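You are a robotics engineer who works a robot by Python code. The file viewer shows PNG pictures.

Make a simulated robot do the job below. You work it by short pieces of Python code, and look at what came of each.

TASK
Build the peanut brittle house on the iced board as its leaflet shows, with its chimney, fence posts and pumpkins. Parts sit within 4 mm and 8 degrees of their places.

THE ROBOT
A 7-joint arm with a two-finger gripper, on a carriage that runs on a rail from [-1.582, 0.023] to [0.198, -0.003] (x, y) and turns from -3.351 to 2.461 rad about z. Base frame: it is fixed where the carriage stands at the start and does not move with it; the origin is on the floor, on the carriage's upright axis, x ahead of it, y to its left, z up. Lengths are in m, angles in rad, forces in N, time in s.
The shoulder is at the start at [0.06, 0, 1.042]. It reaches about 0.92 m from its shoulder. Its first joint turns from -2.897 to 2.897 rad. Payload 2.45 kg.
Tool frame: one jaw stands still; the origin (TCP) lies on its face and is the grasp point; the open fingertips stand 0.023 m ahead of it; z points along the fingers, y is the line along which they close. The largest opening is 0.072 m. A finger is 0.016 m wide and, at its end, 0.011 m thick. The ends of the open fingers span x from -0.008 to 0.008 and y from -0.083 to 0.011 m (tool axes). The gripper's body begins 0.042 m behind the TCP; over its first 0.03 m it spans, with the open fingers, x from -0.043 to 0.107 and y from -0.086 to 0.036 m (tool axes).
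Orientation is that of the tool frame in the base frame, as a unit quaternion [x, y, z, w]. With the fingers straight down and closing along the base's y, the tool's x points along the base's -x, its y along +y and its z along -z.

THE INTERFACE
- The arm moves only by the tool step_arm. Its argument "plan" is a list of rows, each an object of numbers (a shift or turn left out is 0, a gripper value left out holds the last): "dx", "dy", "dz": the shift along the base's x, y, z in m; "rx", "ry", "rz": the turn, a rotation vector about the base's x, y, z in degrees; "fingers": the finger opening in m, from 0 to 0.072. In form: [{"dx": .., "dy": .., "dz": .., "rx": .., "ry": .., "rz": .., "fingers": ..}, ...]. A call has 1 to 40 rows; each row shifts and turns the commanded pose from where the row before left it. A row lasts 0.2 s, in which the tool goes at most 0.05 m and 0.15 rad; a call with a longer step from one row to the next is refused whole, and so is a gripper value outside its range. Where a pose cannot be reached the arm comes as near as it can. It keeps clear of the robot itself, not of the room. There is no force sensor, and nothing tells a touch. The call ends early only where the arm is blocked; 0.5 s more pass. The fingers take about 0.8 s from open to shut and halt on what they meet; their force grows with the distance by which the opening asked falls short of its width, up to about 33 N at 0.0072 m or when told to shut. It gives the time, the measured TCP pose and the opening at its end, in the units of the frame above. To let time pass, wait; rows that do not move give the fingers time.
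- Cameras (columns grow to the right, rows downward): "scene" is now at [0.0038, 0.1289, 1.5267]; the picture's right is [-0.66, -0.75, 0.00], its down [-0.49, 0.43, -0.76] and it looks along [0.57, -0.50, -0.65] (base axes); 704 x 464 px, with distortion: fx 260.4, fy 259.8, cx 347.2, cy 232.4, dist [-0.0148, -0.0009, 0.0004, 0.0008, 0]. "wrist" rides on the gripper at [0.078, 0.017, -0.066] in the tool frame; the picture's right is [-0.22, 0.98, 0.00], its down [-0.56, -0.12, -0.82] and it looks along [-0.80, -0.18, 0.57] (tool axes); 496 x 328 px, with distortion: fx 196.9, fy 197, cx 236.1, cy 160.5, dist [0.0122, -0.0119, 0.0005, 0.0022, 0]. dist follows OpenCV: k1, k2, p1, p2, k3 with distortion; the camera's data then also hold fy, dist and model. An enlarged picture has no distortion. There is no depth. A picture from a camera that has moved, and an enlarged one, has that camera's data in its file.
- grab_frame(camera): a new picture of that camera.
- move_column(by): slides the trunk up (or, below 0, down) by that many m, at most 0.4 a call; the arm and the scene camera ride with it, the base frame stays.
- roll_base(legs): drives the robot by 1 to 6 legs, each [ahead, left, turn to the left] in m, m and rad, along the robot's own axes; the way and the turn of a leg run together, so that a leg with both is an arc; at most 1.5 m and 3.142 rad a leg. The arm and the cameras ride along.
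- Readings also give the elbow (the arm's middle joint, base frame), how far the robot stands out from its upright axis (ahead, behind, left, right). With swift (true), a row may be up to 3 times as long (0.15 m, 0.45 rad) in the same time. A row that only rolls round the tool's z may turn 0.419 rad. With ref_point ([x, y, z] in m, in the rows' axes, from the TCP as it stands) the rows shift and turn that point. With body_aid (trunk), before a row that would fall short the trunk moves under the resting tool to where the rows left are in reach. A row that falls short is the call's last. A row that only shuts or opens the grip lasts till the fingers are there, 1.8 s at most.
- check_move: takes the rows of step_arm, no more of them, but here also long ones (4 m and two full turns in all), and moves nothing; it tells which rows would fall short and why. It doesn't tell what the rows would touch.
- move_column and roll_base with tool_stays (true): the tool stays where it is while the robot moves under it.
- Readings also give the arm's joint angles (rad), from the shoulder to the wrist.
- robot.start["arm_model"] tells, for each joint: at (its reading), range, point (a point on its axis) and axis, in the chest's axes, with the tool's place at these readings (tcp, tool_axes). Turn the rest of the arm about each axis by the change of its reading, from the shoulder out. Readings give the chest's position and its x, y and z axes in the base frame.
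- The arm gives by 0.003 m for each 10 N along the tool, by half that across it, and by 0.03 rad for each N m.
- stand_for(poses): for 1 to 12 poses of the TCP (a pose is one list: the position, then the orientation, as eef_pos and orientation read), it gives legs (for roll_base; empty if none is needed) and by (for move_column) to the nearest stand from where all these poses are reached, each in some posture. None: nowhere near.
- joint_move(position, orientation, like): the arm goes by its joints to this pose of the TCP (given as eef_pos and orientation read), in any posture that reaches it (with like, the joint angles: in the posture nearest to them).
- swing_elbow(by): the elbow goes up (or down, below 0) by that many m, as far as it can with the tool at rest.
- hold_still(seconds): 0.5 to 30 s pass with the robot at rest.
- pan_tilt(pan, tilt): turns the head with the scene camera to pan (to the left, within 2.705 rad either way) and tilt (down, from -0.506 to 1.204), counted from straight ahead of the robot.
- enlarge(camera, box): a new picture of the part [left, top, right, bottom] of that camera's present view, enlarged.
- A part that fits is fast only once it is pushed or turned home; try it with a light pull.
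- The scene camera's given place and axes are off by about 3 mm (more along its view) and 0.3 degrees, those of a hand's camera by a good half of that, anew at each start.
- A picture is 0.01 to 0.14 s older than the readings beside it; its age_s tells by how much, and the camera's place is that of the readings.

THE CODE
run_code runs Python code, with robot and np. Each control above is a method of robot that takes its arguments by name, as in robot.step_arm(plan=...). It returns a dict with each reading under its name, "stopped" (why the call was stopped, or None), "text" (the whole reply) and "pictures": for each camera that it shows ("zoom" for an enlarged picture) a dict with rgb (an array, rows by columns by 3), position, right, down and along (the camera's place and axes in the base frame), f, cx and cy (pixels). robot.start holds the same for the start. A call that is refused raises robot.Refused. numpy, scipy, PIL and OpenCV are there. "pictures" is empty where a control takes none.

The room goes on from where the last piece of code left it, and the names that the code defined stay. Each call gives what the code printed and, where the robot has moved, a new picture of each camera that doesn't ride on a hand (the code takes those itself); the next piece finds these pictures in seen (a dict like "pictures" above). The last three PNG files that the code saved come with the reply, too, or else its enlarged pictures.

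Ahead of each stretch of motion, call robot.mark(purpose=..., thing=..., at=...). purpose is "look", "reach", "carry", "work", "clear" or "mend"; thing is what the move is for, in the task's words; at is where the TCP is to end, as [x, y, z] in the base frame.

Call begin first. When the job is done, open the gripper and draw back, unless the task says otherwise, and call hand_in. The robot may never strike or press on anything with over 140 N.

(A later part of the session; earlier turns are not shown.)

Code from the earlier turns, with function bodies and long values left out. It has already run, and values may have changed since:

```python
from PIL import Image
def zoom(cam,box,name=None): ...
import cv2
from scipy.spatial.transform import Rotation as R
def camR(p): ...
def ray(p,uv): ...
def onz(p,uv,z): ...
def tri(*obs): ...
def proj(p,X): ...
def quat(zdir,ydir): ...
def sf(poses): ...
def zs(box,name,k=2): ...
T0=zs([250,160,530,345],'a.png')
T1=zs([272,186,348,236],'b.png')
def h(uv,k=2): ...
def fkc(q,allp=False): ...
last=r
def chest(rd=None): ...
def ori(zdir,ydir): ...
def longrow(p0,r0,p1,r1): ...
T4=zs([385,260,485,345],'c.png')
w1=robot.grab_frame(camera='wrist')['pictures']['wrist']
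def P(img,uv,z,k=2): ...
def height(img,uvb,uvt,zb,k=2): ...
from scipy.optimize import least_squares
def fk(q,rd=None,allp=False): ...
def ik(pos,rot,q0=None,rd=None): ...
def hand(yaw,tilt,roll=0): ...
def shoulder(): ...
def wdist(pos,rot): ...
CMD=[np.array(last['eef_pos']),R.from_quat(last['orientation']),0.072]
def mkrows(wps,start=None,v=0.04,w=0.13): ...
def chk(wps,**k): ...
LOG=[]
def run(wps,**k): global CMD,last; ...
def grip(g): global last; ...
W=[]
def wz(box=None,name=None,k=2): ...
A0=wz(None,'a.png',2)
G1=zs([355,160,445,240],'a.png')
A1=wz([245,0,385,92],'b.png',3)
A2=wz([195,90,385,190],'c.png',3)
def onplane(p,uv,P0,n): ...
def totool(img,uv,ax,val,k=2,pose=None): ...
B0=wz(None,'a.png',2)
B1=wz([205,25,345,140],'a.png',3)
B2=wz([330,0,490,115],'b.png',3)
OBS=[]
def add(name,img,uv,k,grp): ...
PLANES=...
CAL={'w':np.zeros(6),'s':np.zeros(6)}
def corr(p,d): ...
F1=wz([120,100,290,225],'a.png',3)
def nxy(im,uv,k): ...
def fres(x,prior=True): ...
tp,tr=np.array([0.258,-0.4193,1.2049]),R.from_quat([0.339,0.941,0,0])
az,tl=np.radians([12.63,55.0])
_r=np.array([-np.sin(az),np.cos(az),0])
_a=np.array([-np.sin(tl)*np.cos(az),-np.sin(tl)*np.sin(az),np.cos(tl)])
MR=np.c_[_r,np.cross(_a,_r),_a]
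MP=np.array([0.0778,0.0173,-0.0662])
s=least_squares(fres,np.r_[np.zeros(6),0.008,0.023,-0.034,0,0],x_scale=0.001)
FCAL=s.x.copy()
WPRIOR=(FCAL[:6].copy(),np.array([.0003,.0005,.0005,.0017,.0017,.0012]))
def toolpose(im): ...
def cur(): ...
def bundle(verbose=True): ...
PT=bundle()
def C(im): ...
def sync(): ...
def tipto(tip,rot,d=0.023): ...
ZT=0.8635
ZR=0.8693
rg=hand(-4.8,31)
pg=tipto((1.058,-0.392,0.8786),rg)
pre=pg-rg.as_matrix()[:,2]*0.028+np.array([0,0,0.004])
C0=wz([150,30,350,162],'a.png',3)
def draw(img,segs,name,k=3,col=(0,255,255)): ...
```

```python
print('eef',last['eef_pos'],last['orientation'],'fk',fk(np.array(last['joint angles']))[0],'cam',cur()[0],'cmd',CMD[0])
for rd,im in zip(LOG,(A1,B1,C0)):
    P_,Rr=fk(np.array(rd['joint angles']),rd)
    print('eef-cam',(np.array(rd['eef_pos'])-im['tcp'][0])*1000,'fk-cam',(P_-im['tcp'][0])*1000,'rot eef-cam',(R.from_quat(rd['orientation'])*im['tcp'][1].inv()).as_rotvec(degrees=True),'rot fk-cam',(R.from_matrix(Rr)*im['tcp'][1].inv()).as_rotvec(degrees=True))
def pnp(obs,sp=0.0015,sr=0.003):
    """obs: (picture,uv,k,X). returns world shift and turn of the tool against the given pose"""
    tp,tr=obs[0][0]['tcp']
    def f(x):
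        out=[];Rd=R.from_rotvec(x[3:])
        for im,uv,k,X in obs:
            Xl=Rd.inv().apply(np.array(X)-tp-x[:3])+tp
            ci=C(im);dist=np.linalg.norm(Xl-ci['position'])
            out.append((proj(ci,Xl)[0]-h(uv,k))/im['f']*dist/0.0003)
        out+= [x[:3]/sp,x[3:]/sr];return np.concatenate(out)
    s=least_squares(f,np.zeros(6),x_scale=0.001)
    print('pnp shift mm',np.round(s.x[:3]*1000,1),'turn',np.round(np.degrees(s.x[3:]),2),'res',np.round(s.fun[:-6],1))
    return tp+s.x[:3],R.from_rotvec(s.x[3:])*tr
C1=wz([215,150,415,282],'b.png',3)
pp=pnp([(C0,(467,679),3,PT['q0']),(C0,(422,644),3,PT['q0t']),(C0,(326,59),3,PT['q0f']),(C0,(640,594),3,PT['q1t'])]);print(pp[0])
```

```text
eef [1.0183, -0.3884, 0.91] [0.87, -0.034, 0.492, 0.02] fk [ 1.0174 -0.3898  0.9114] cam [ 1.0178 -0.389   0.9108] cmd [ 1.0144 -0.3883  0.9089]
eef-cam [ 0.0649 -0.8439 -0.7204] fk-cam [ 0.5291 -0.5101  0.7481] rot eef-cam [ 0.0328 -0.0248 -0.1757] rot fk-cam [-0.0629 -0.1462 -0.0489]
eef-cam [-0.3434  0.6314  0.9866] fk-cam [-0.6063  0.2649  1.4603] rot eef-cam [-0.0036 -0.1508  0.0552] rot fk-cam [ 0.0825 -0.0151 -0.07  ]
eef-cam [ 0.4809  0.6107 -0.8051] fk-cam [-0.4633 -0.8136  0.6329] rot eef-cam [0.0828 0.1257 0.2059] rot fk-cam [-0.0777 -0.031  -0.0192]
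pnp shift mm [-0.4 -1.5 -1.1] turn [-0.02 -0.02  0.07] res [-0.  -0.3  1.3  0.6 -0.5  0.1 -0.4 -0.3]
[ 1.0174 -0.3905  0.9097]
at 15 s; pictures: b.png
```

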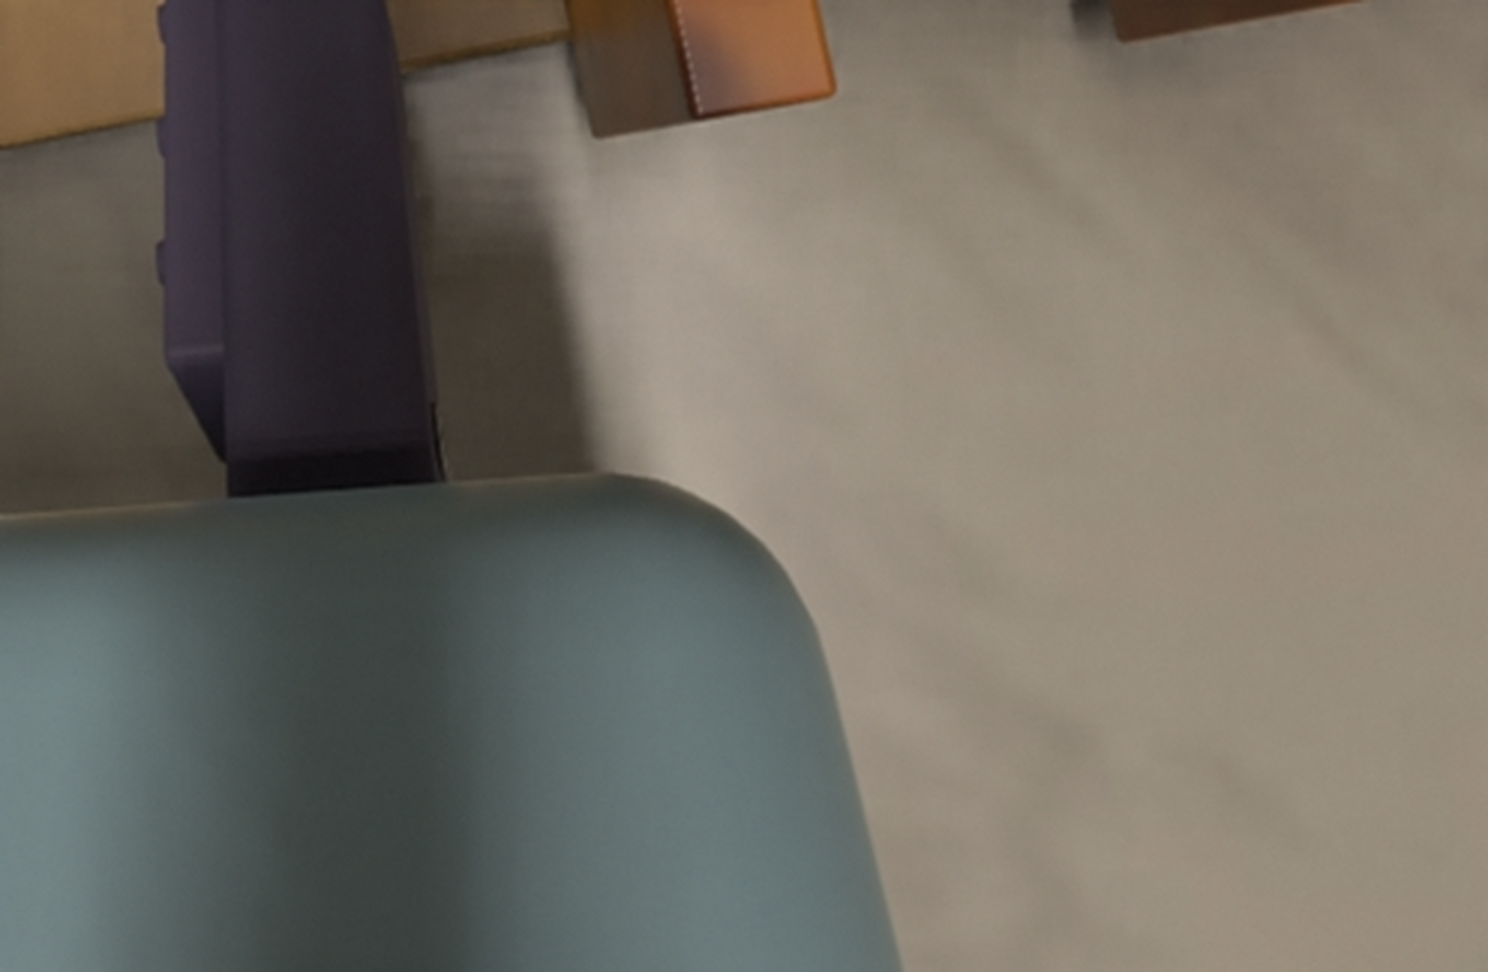

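```python
def cur():
    pc,rc=toolpose(robot.grab_frame(camera='wrist')['pictures']['wrist'])
    P_,Rr=fk(np.array(last['joint angles']))
    p=0.4*pc+0.3*np.array(last['eef_pos'])+0.3*(P_-np.array([0,0,0.001]))
    return p,R.concatenate([rc,R.from_quat(last['orientation']),R.from_matrix(Rr)]).mean(weights=[0.4,0.2,0.4])
def wz(box=None,name=None,k=3):
    p=robot.grab_frame(camera='wrist')['pictures']['wrist'] if box is None else zoom('wrist',box)
    tp,tr=cur();p=dict(p);p['given']=(p['position'],camR(p))
    p['position']=tp+tr.apply(MP);p['right'],p['down'],p['along']=(tr.as_matrix()@MR).T
    p['tcp']=(tp,tr);p['cmd']=(CMD[0].copy(),CMD[1]);p['gap']=last['finger_gap'];W.append(p)
    if name:
        im=Image.fromarray(p['rgb']); im.resize((int(im.width*k),int(im.height*k)),Image.LANCZOS).save(name)
    return p
sync();CMD[0]=np.array([1.0175,-0.3902,0.9099])
run([(pg,rg,None,0.012)])
D0=wz([150,30,350,162],'a.png',3)
draw(D0,[[PT[n]] for n in ('q0','q0t','q1','q1t','q0f','k0','k1','w1a','w1b','w1c')],'a.png')
G3=zs([272,186,348,240],'b.png')
```

```text
t 16.4 pos [ 1.0363 -0.3896  0.8932] err mm [-2.1  0.8  2.7] rot err deg [-0.12 -0.16  0.16] gap 0.0357 q [-0.269, 1.431, -0.265, 0.506, 1.201, 0.543, 1.733] elbow [0.607, -0.2187, 1.0598] chest z 1.0426
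at 16 s; pictures: scene, a.png, b.png
```

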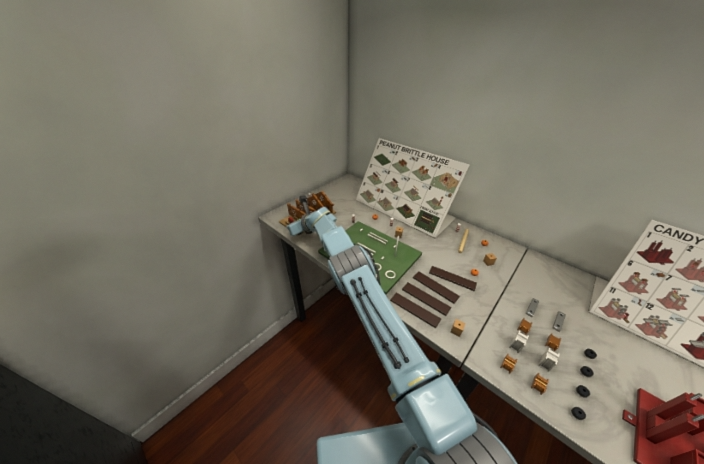

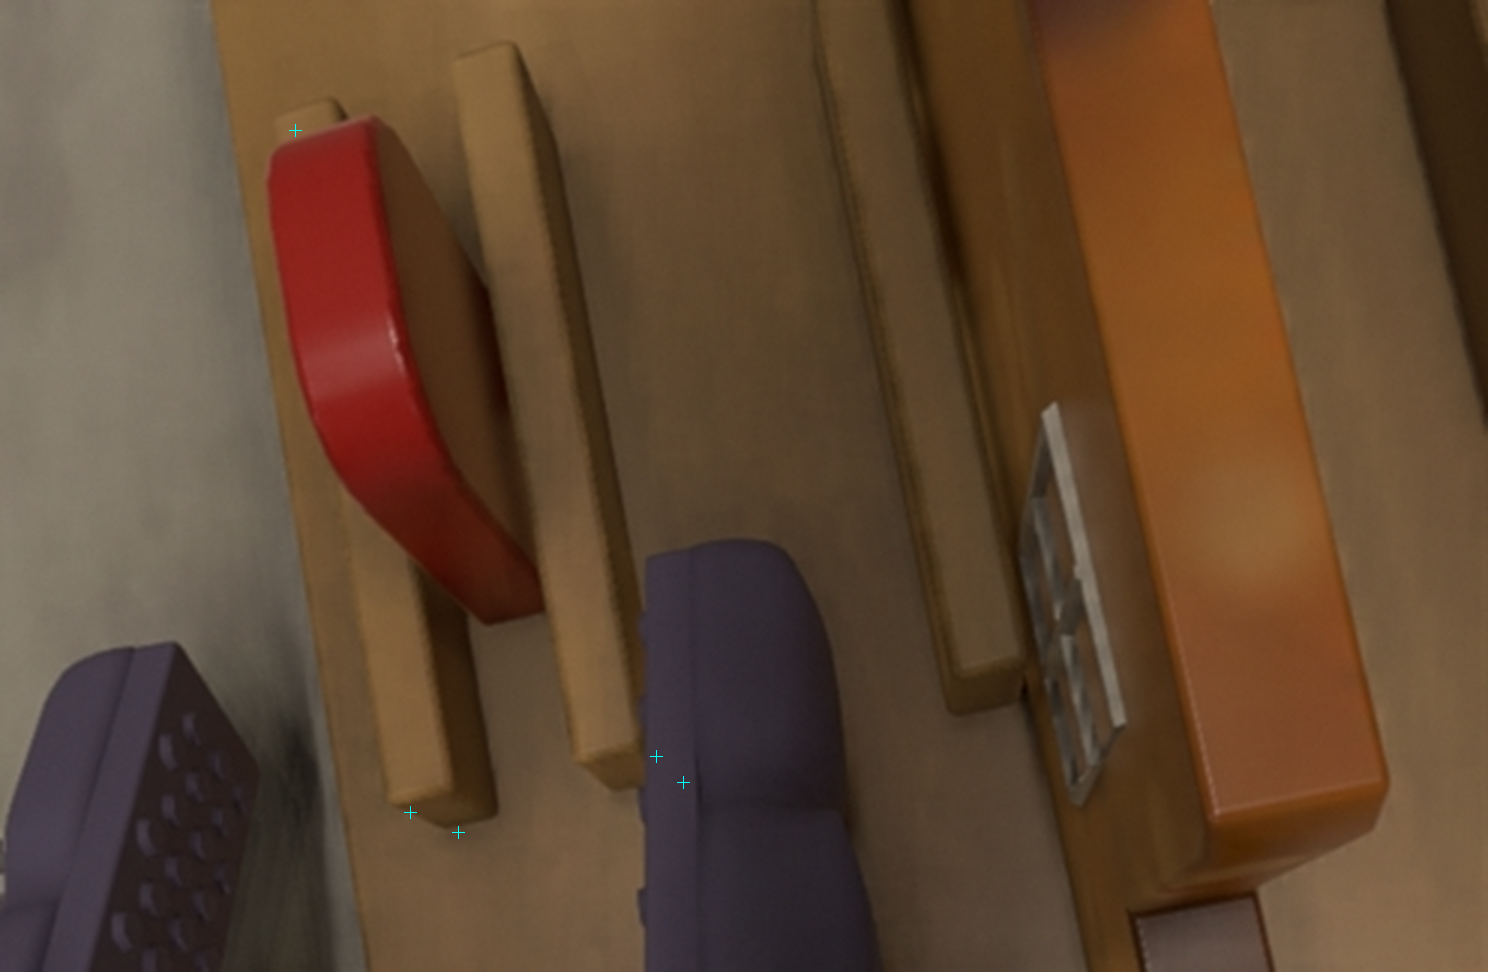

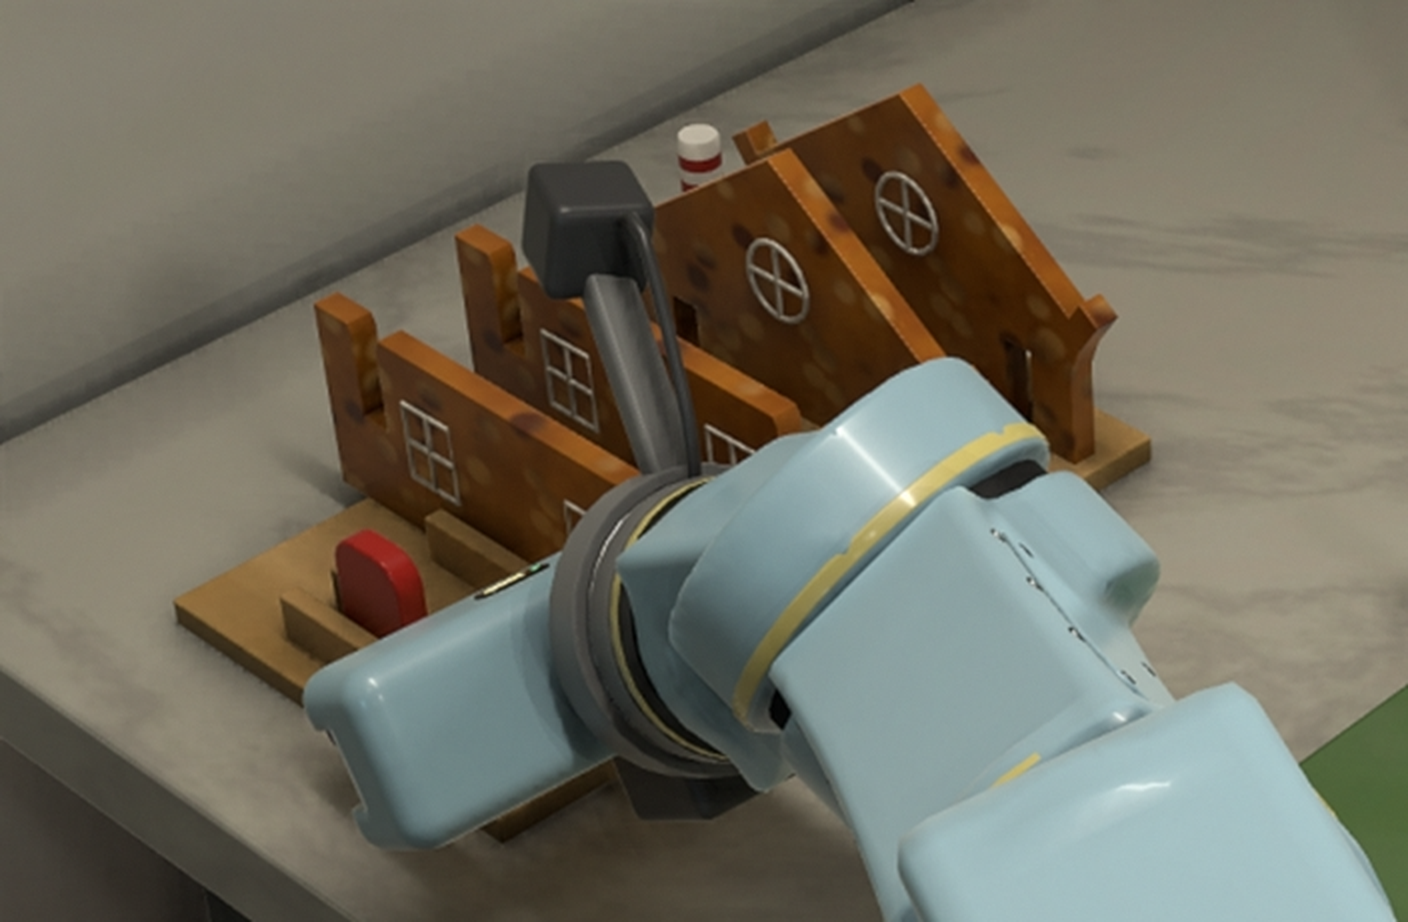

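```python
pp=pnp([(D0,(438,828),3,PT['q0']),(D0,(388,804),3,PT['q0t']),(D0,(276,117),3,PT['q0f']),(D0,(638,745),3,PT['q1t'])]);print(pp[0],pg)
sync()
tgt=CMD[0]+np.array([0.002,0.0003,-0.002])
run([(tgt,CMD[1],0.027)])
grip(0.0)
D1=wz([150,30,350,162],'a.png',3)
draw(D1,[[PT[n]] for n in ('q0','q0t','q1','q1t','q0f','k0','k1','w1a','w1b','w1c')],'a.png')
G4=zs([272,186,348,240],'b.png')
def flow(i1,i2,box):
    a_=cv2.cvtColor(i1['rgb'],cv2.COLOR_RGB2GRAY)[box[1]:box[3],box[0]:box[2]].astype(np.float32);b_=cv2.cvtColor(i2['rgb'],cv2.COLOR_RGB2GRAY)[box[1]:box[3],box[0]:box[2]].astype(np.float32)
    return cv2.phaseCorrelate(a_,b_,cv2.createHanningWindow(a_.shape[::-1],cv2.CV_32F))
print('gable shift px',flow(G3,G4,(400,30,560,170)),'post',flow(G3,G4,(330,50,370,90)))
```

```text
pnp shift mm [-0.7 -1.2 -1.2] turn [-0.02 -0.02  0.04] res [ 0.6 -0.7  0.3  0.  -0.5  0.1 -0.2  0.6]
[ 1.0356 -0.3907  0.8919] [ 1.0384 -0.3904  0.8904]
t 17.1 pos [ 1.0379 -0.3893  0.8885] err mm [-0.3 -0.  -2.6] rot err deg [0.04 0.09 0.02] gap 0.0268 q [-0.271, 1.454, -0.284, 0.468, 1.185, 0.552, 1.77] elbow [0.6078, -0.2194, 1.0499] chest z 1.0426
gap 0.0218 err mm [-0.2  0.4 -2.3] rot err deg [-0.08  0.06  0.49] None
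gable shift px ((2.4978253312666965, -1.3925936707254039), 0.9048322588205338) post ((0.257192144630249, -0.5468288853428724), 0.9467413210868836)
at 18 s; pictures: scene, a.png, b.png
```

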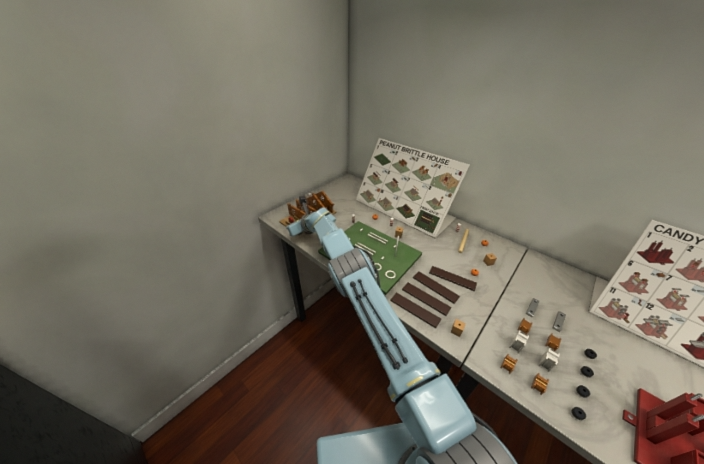

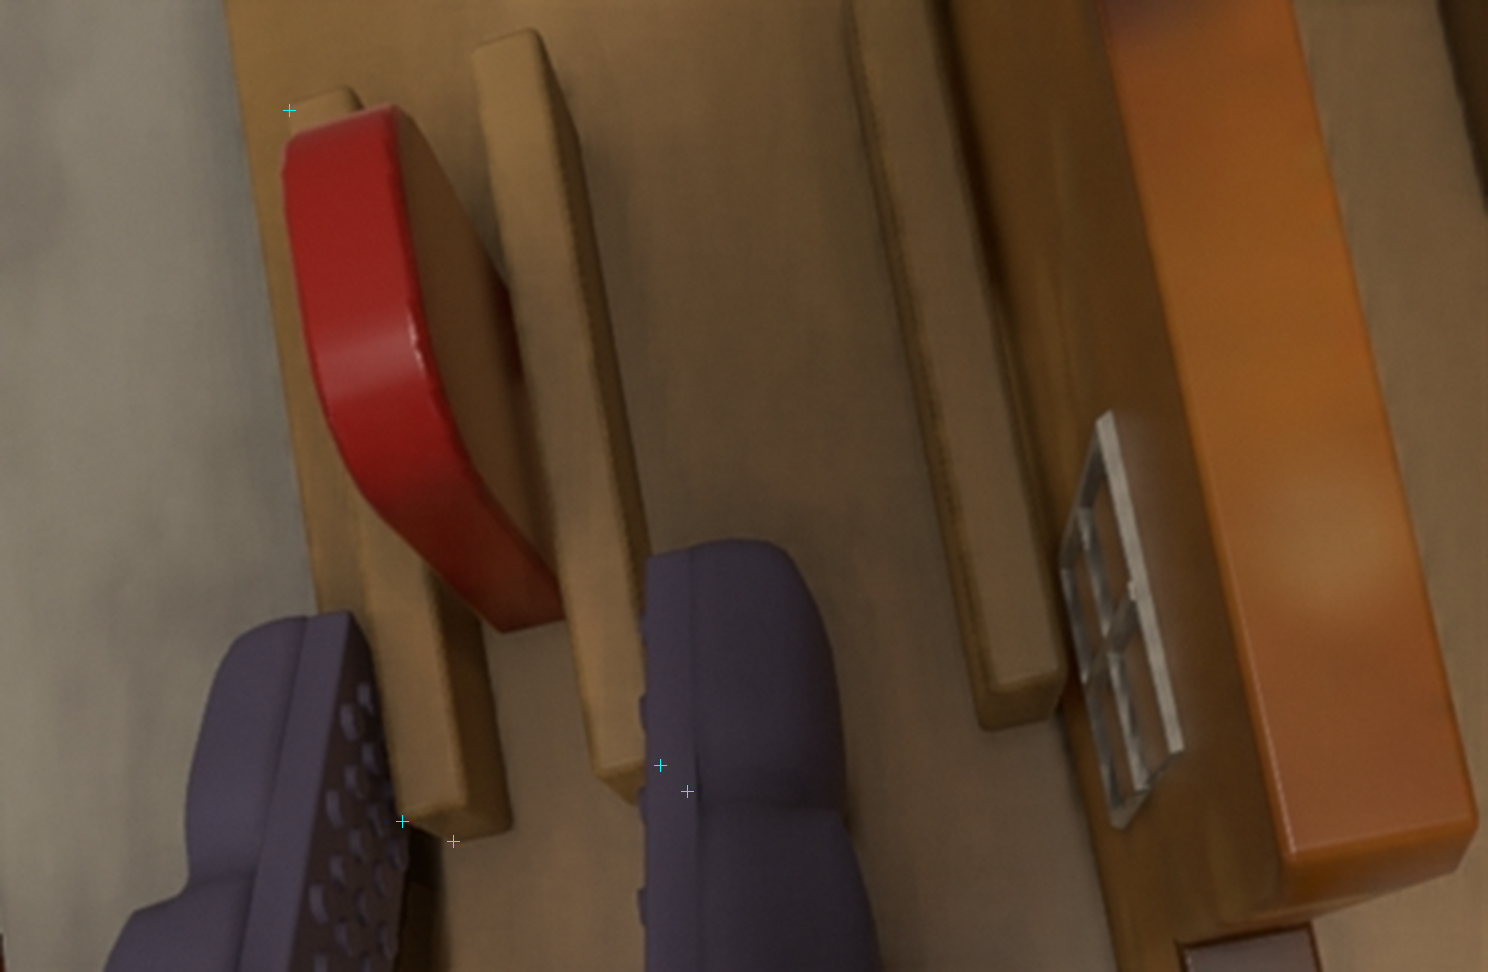

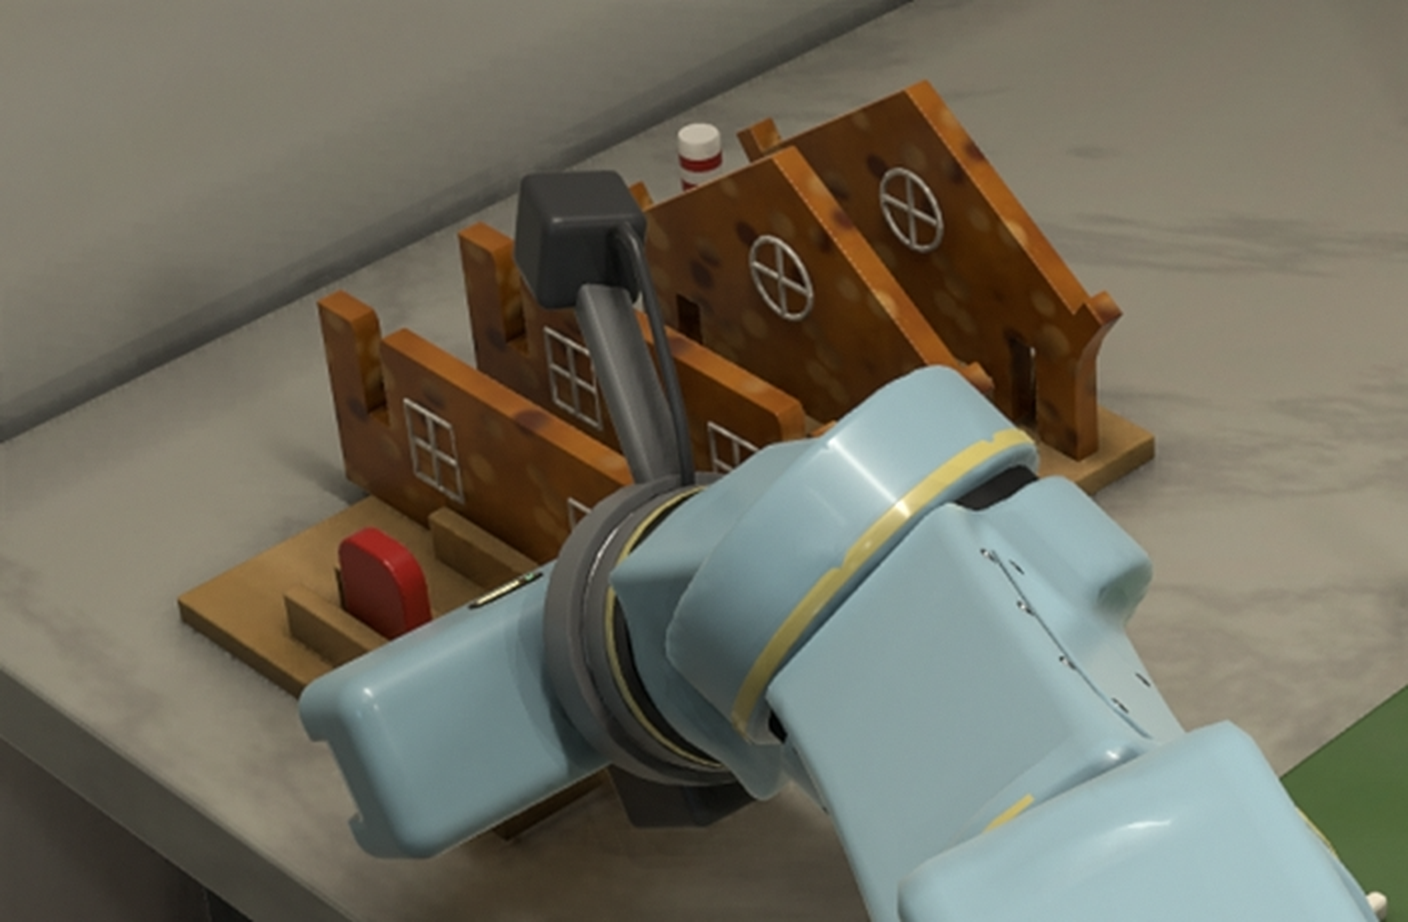

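```python
CMD[0]=CMD[0]+np.array([-0.0003,0.0003,-0.0028])
RACK0=dict(k0=PT['k0'].copy(),k1=PT['k1'].copy(),k2=PT['k2'].copy());GRIP0=(CMD[0].copy(),CMD[1])
def Rz(d): return R.from_euler('z',d,degrees=True)
def hold(): return (CMD[0],CMD[1])
_run=run
def run(wps,settle=1,**k):
    wps=list(wps)+[(wps[-1][0],wps[-1][1])]*settle
    return _run(wps,**k)
robot.mark(purpose='work',thing='the rack of walls: slide it into reach',at=[0.958,-0.358,0.8885])
run([(CMD[0]+np.array([-0.028,0.016,0]),Rz(-4)*CMD[1],None,0.006)],settle=0)
D2=wz(None,'a.png',2)
G5=zs([272,186,372,256],'b.png')
```

```text
t 19.5 pos [ 1.0108 -0.3731  0.8883] err mm [ 0.8 -0.1 -0.1] rot err deg [-0.01 -0.2   0.14] gap 0.0211 q [-0.215, 1.264, 0.037, 0.892, 1.573, 0.293, 1.222] elbow [0.5929, -0.2224, 1.1285] chest z 1.0426
at 20 s; pictures: scene, a.png, b.png
```

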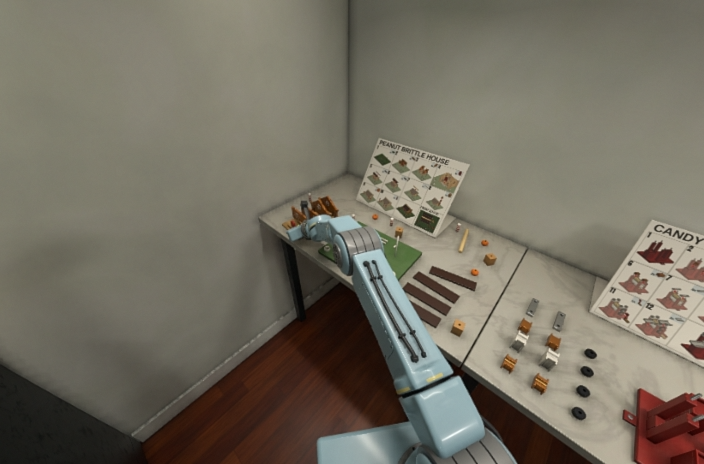

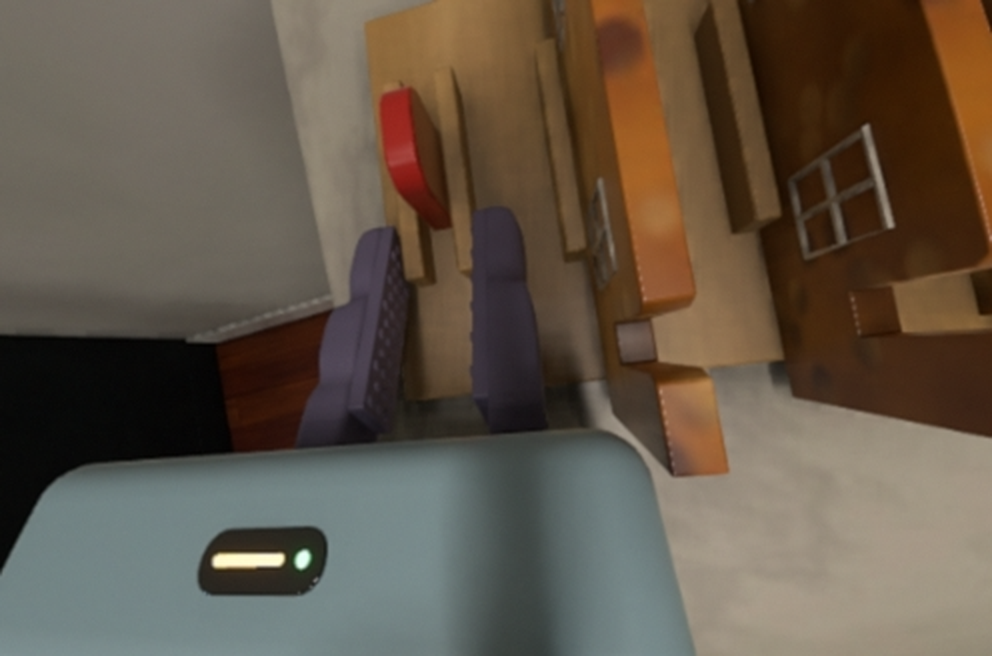

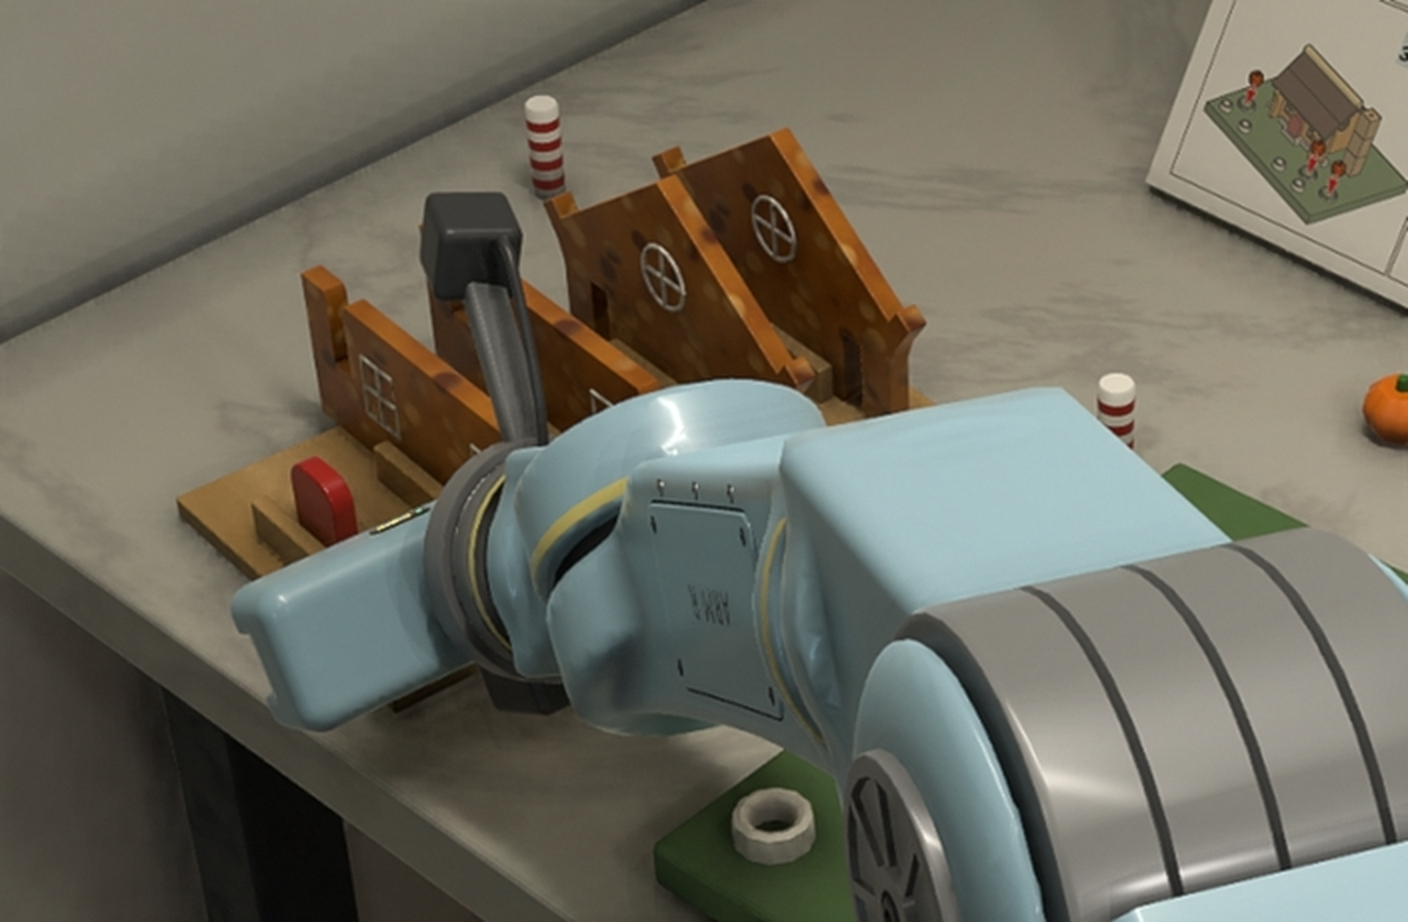

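```python
D3=wz([165,0,405,160],'a.png',3)
G6=zs([296,186,326,206],'b.png',1)
print(D3['tcp'][0])
```

```text
[ 1.0108 -0.3731  0.8883]
at 20 s; pictures: a.png, b.png
```

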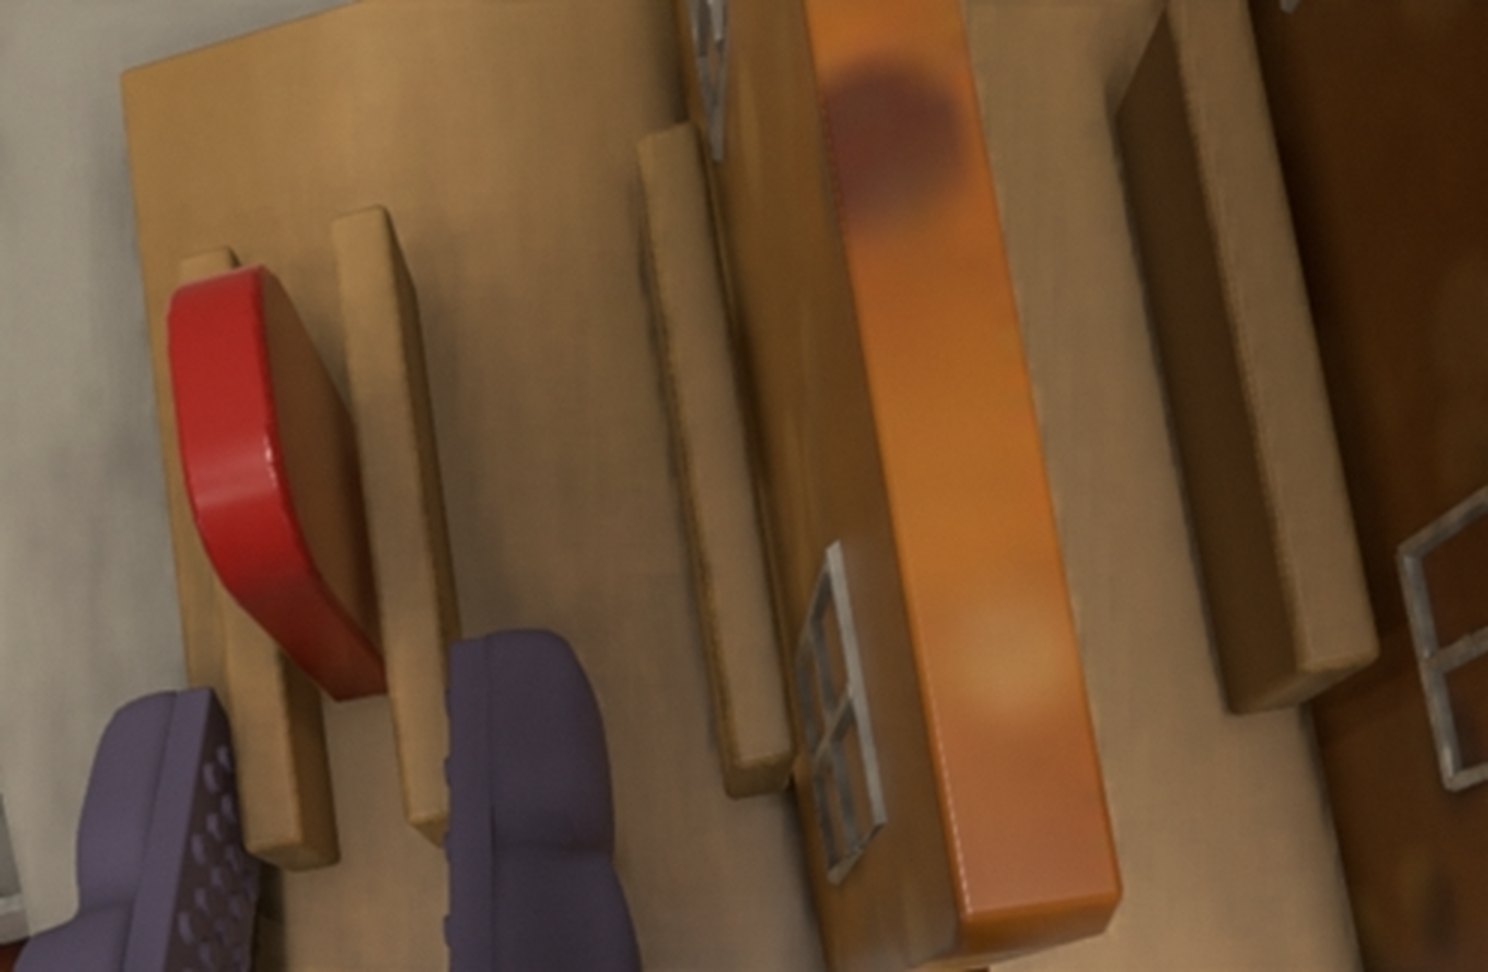

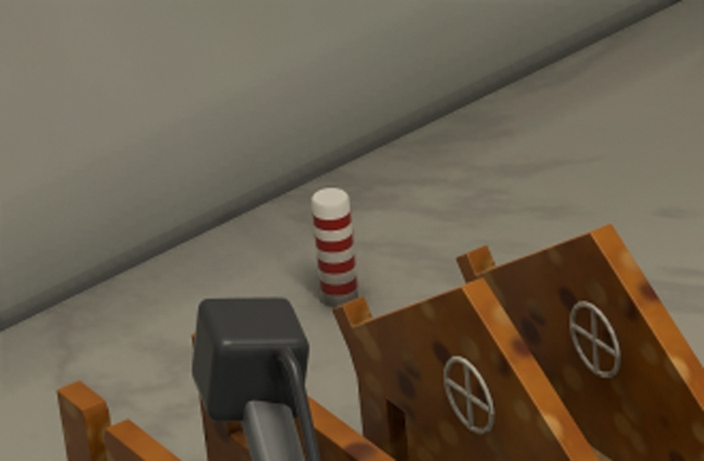

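```python
def Z(img,uv,z,k): return onz(C(img),h(uv,k),z)
print('post4',Z(G6,(330,197),ZT+0.036,1),Z(G6,(339,297),ZT,1))
print('table edge',Z(G6,(0,330),ZT,1),Z(G6,(680,0),ZT,1),Z(G5,(0,518),ZT,2),Z(G5,(640,921),ZT,2),Z(T0,(52,287),ZT,2),Z(T0,(497,69),ZT,2),Z(T4,(0,405),ZT,2))
print('leaflet',Z(T0,(533,204),ZT,2),Z(T0,(925,388),ZT,2),Z(T0,(1027,289),ZT,2))
def fit2d(src,dst):
    src=np.array(src)[:,:2];dst=np.array(dst)[:,:2];a_,b_=src-src.mean(0),dst-dst.mean(0)
    th=np.arctan2((a_[:,0]*b_[:,1]-a_[:,1]*b_[:,0]).sum(),(a_*b_).sum());Rm=np.array([[np.cos(th),-np.sin(th)],[np.sin(th),np.cos(th)]])
    t=dst.mean(0)-Rm@src.mean(0);return np.degrees(th),t,np.round((src@Rm.T+t-dst)*1000,1)
def ap(T,X): return Rz(T[0]).apply(X)+np.r_[T[1],0]
TR=fit2d([PT['k1'],PT['q0'],PT['q0f'],PT['q0t']],[Z(D3,(121,74),ZR,3),Z(D3,(287,870),ZR,3),Z(D3,(179,260),0.8823,3),Z(D3,(249,851),0.8823,3)])
print(TR,ap(TR,[PT['k0'],PT['k1'],PT['k2']]))
# outlines, in the rack's first place
u=(PT['k1']-PT['k0']);u[2]=0;u/=np.linalg.norm(u);nrm=np.array([-u[1],u[0],0]);print('rack yaw',np.degrees(np.arctan2(u[1],u[0])))
def prof(img,uvs,P0,k=2):
    return np.round(np.array([[(X-P0)@u,X[2]-ZR] for X in [onplane(C(img),h(uv,k),P0,nrm) for uv in uvs]])*1000,1)
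print('gable',prof(T1,[(970,577),(965,473),(992,429),(972,404),(958,421),(775,170),(622,237),(611,207),(596,217),(630,287),(889,443),(915,456),(918,535),(923,548),(671,319),(695,331),(783,303)],PT['g1n']).tolist())
print('gable near',prof(B2,[(342,909),(323,803),(426,696),(414,615),(308,718),(455,829),(563,853),(574,779),(538,762),(457,163)],PT['g1n'],3).tolist())
print('wall',prof(T1,[(722,776),(702,585),(663,559),(664,647),(638,634),(626,535),(352,372),(359,459),(338,447),(319,351),(282,329),(314,519)],PT['w1c']).tolist())
dd=[Z(D3,(335,701),ZR,3),Z(D3,(385,694),ZR,3)];print('door foot',dd)
P0=PT['q0']-nrm*0.0068
print('door',prof(T1,[(305,600),(312,585),(325,586),(350,598),(370,625),(380,660),(388,700),(311,650)],P0).tolist())
print('plank',[ (Z(T4,uv,ZT+0.0073,2)) for uv in [(285,349),(222,425),(714,724),(770,634)]])
```

```text
post4 [ 1.1729 -0.5692  0.8995] [ 1.1719 -0.5679  0.8635]
table edge [ 1.2372 -0.4824  0.8635] [ 1.2324 -0.7873  0.8635] [ 1.1548 -0.3172  0.8635] [ 0.8656 -0.3274  0.8635] [ 1.2355 -0.3213  0.8635] [ 1.2287 -0.9091  0.8635] [ 0.6077 -0.3096  0.8635]
leaflet [ 1.008  -0.7135  0.8635] [ 0.5924 -0.712   0.8635] [ 0.5894 -0.8991  0.8635]
(np.float64(-6.996916764066154), array([0.0276, 0.1399]), array([[ 0.4,  0. ],
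       [-0.2, -0.2],
       [-0.2, -0.1],
       [-0.1,  0.3]])) [[ 0.9875 -0.3402  0.8693]
 [ 1.1148 -0.3576  0.8693]
 [ 0.958  -0.5559  0.8693]]
rack yaw -0.7770798117981211
gable [[-0.0, 0.8], [-0.6, 30.8], [-10.9, 47.7], [-4.6, 51.7], [0.7, 44.7], [58.9, 88.0], [119.9, 44.7], [122.9, 51.9], [129.4, 46.4], [119.0, 30.7], [25.7, 27.2], [16.7, 27.6], [17.7, 4.5], [16.2, 1.5], [104.0, 27.9], [95.1, 28.3], [60.4, 51.2]]
gable near [[-0.1, -0.2], [14.2, -0.1], [15.4, 27.2], [24.7, 27.9], [25.7, 0.0], [-0.6, 27.9], [-10.1, 45.5], [-4.0, 49.3], [-0.1, 44.4], [60.9, 50.1]]
wall [[0.2, 0.1], [0.0, 52.8], [12.8, 53.5], [16.1, 28.0], [25.1, 27.2], [25.2, 54.1], [122.3, 53.8], [125.1, 28.4], [133.1, 28.1], [134.5, 54.2], [148.5, 54.2], [148.5, 0.3]]
door foot [array([ 1.0372, -0.3632,  0.8693]), array([ 1.0362, -0.3685,  0.8693])]
door [[42.2, 29.7], [38.3, 35.8], [33.1, 38.0], [23.9, 39.2], [17.7, 34.9], [16.0, 26.1], [15.4, 15.3], [43.3, 15.3]]
plank [array([ 0.5551, -0.3761,  0.8708]), array([ 0.5535, -0.3416,  0.8708]), array([ 0.4059, -0.3489,  0.8708]), array([ 0.4071, -0.383 ,  0.8708])]
at 20 s; pictures: none, as the robot has not moved
```

```python
Gp=np.array([1.026,-0.365,CMD[0][2]]);Gt=np.array([0.970,-0.335,CMD[0][2]]);dr=Rz(-4.0)
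pt=Gt+dr.apply(CMD[0]-Gp);rt=dr*CMD[1]
for n in ('k0','k1','k2','w1c','w2c','g1n','g2n'): print(n,Gt+dr.apply(ap(TR,PT[n])-Gp))
chk([(pt,rt,None,0.008)])
run([(pt,rt,None,0.008)],settle=0)
D4=wz(None,'a.png',2)
G7=zs([272,186,372,256],'b.png')
```

```text
k0 [ 0.9333 -0.3075  0.8693]
k1 [ 1.0591 -0.3338  0.8693]
k2 [ 0.8888 -0.5207  0.8693]
w1c [ 0.9117 -0.3647  0.8694]
w2c [ 0.9023 -0.4087  0.8694]
g1n [ 0.9076 -0.456   0.8694]
g2n [ 0.8985 -0.5     0.8694]
9 rows; max wrist dist 0.6846 every row is in reach
t 21.7 pos [ 0.9544 -0.3412  0.8889] err mm [1.  0.6 0.6] rot err deg [ 0.23 -0.3   0.23] gap 0.0211 q [-0.361, 1.096, -0.202, 1.323, 2.309, 0.492, 0.592] elbow [0.5935, -0.1729, 1.1959] chest z 1.0426
at 22 s; pictures: scene, a.png, b.png
```

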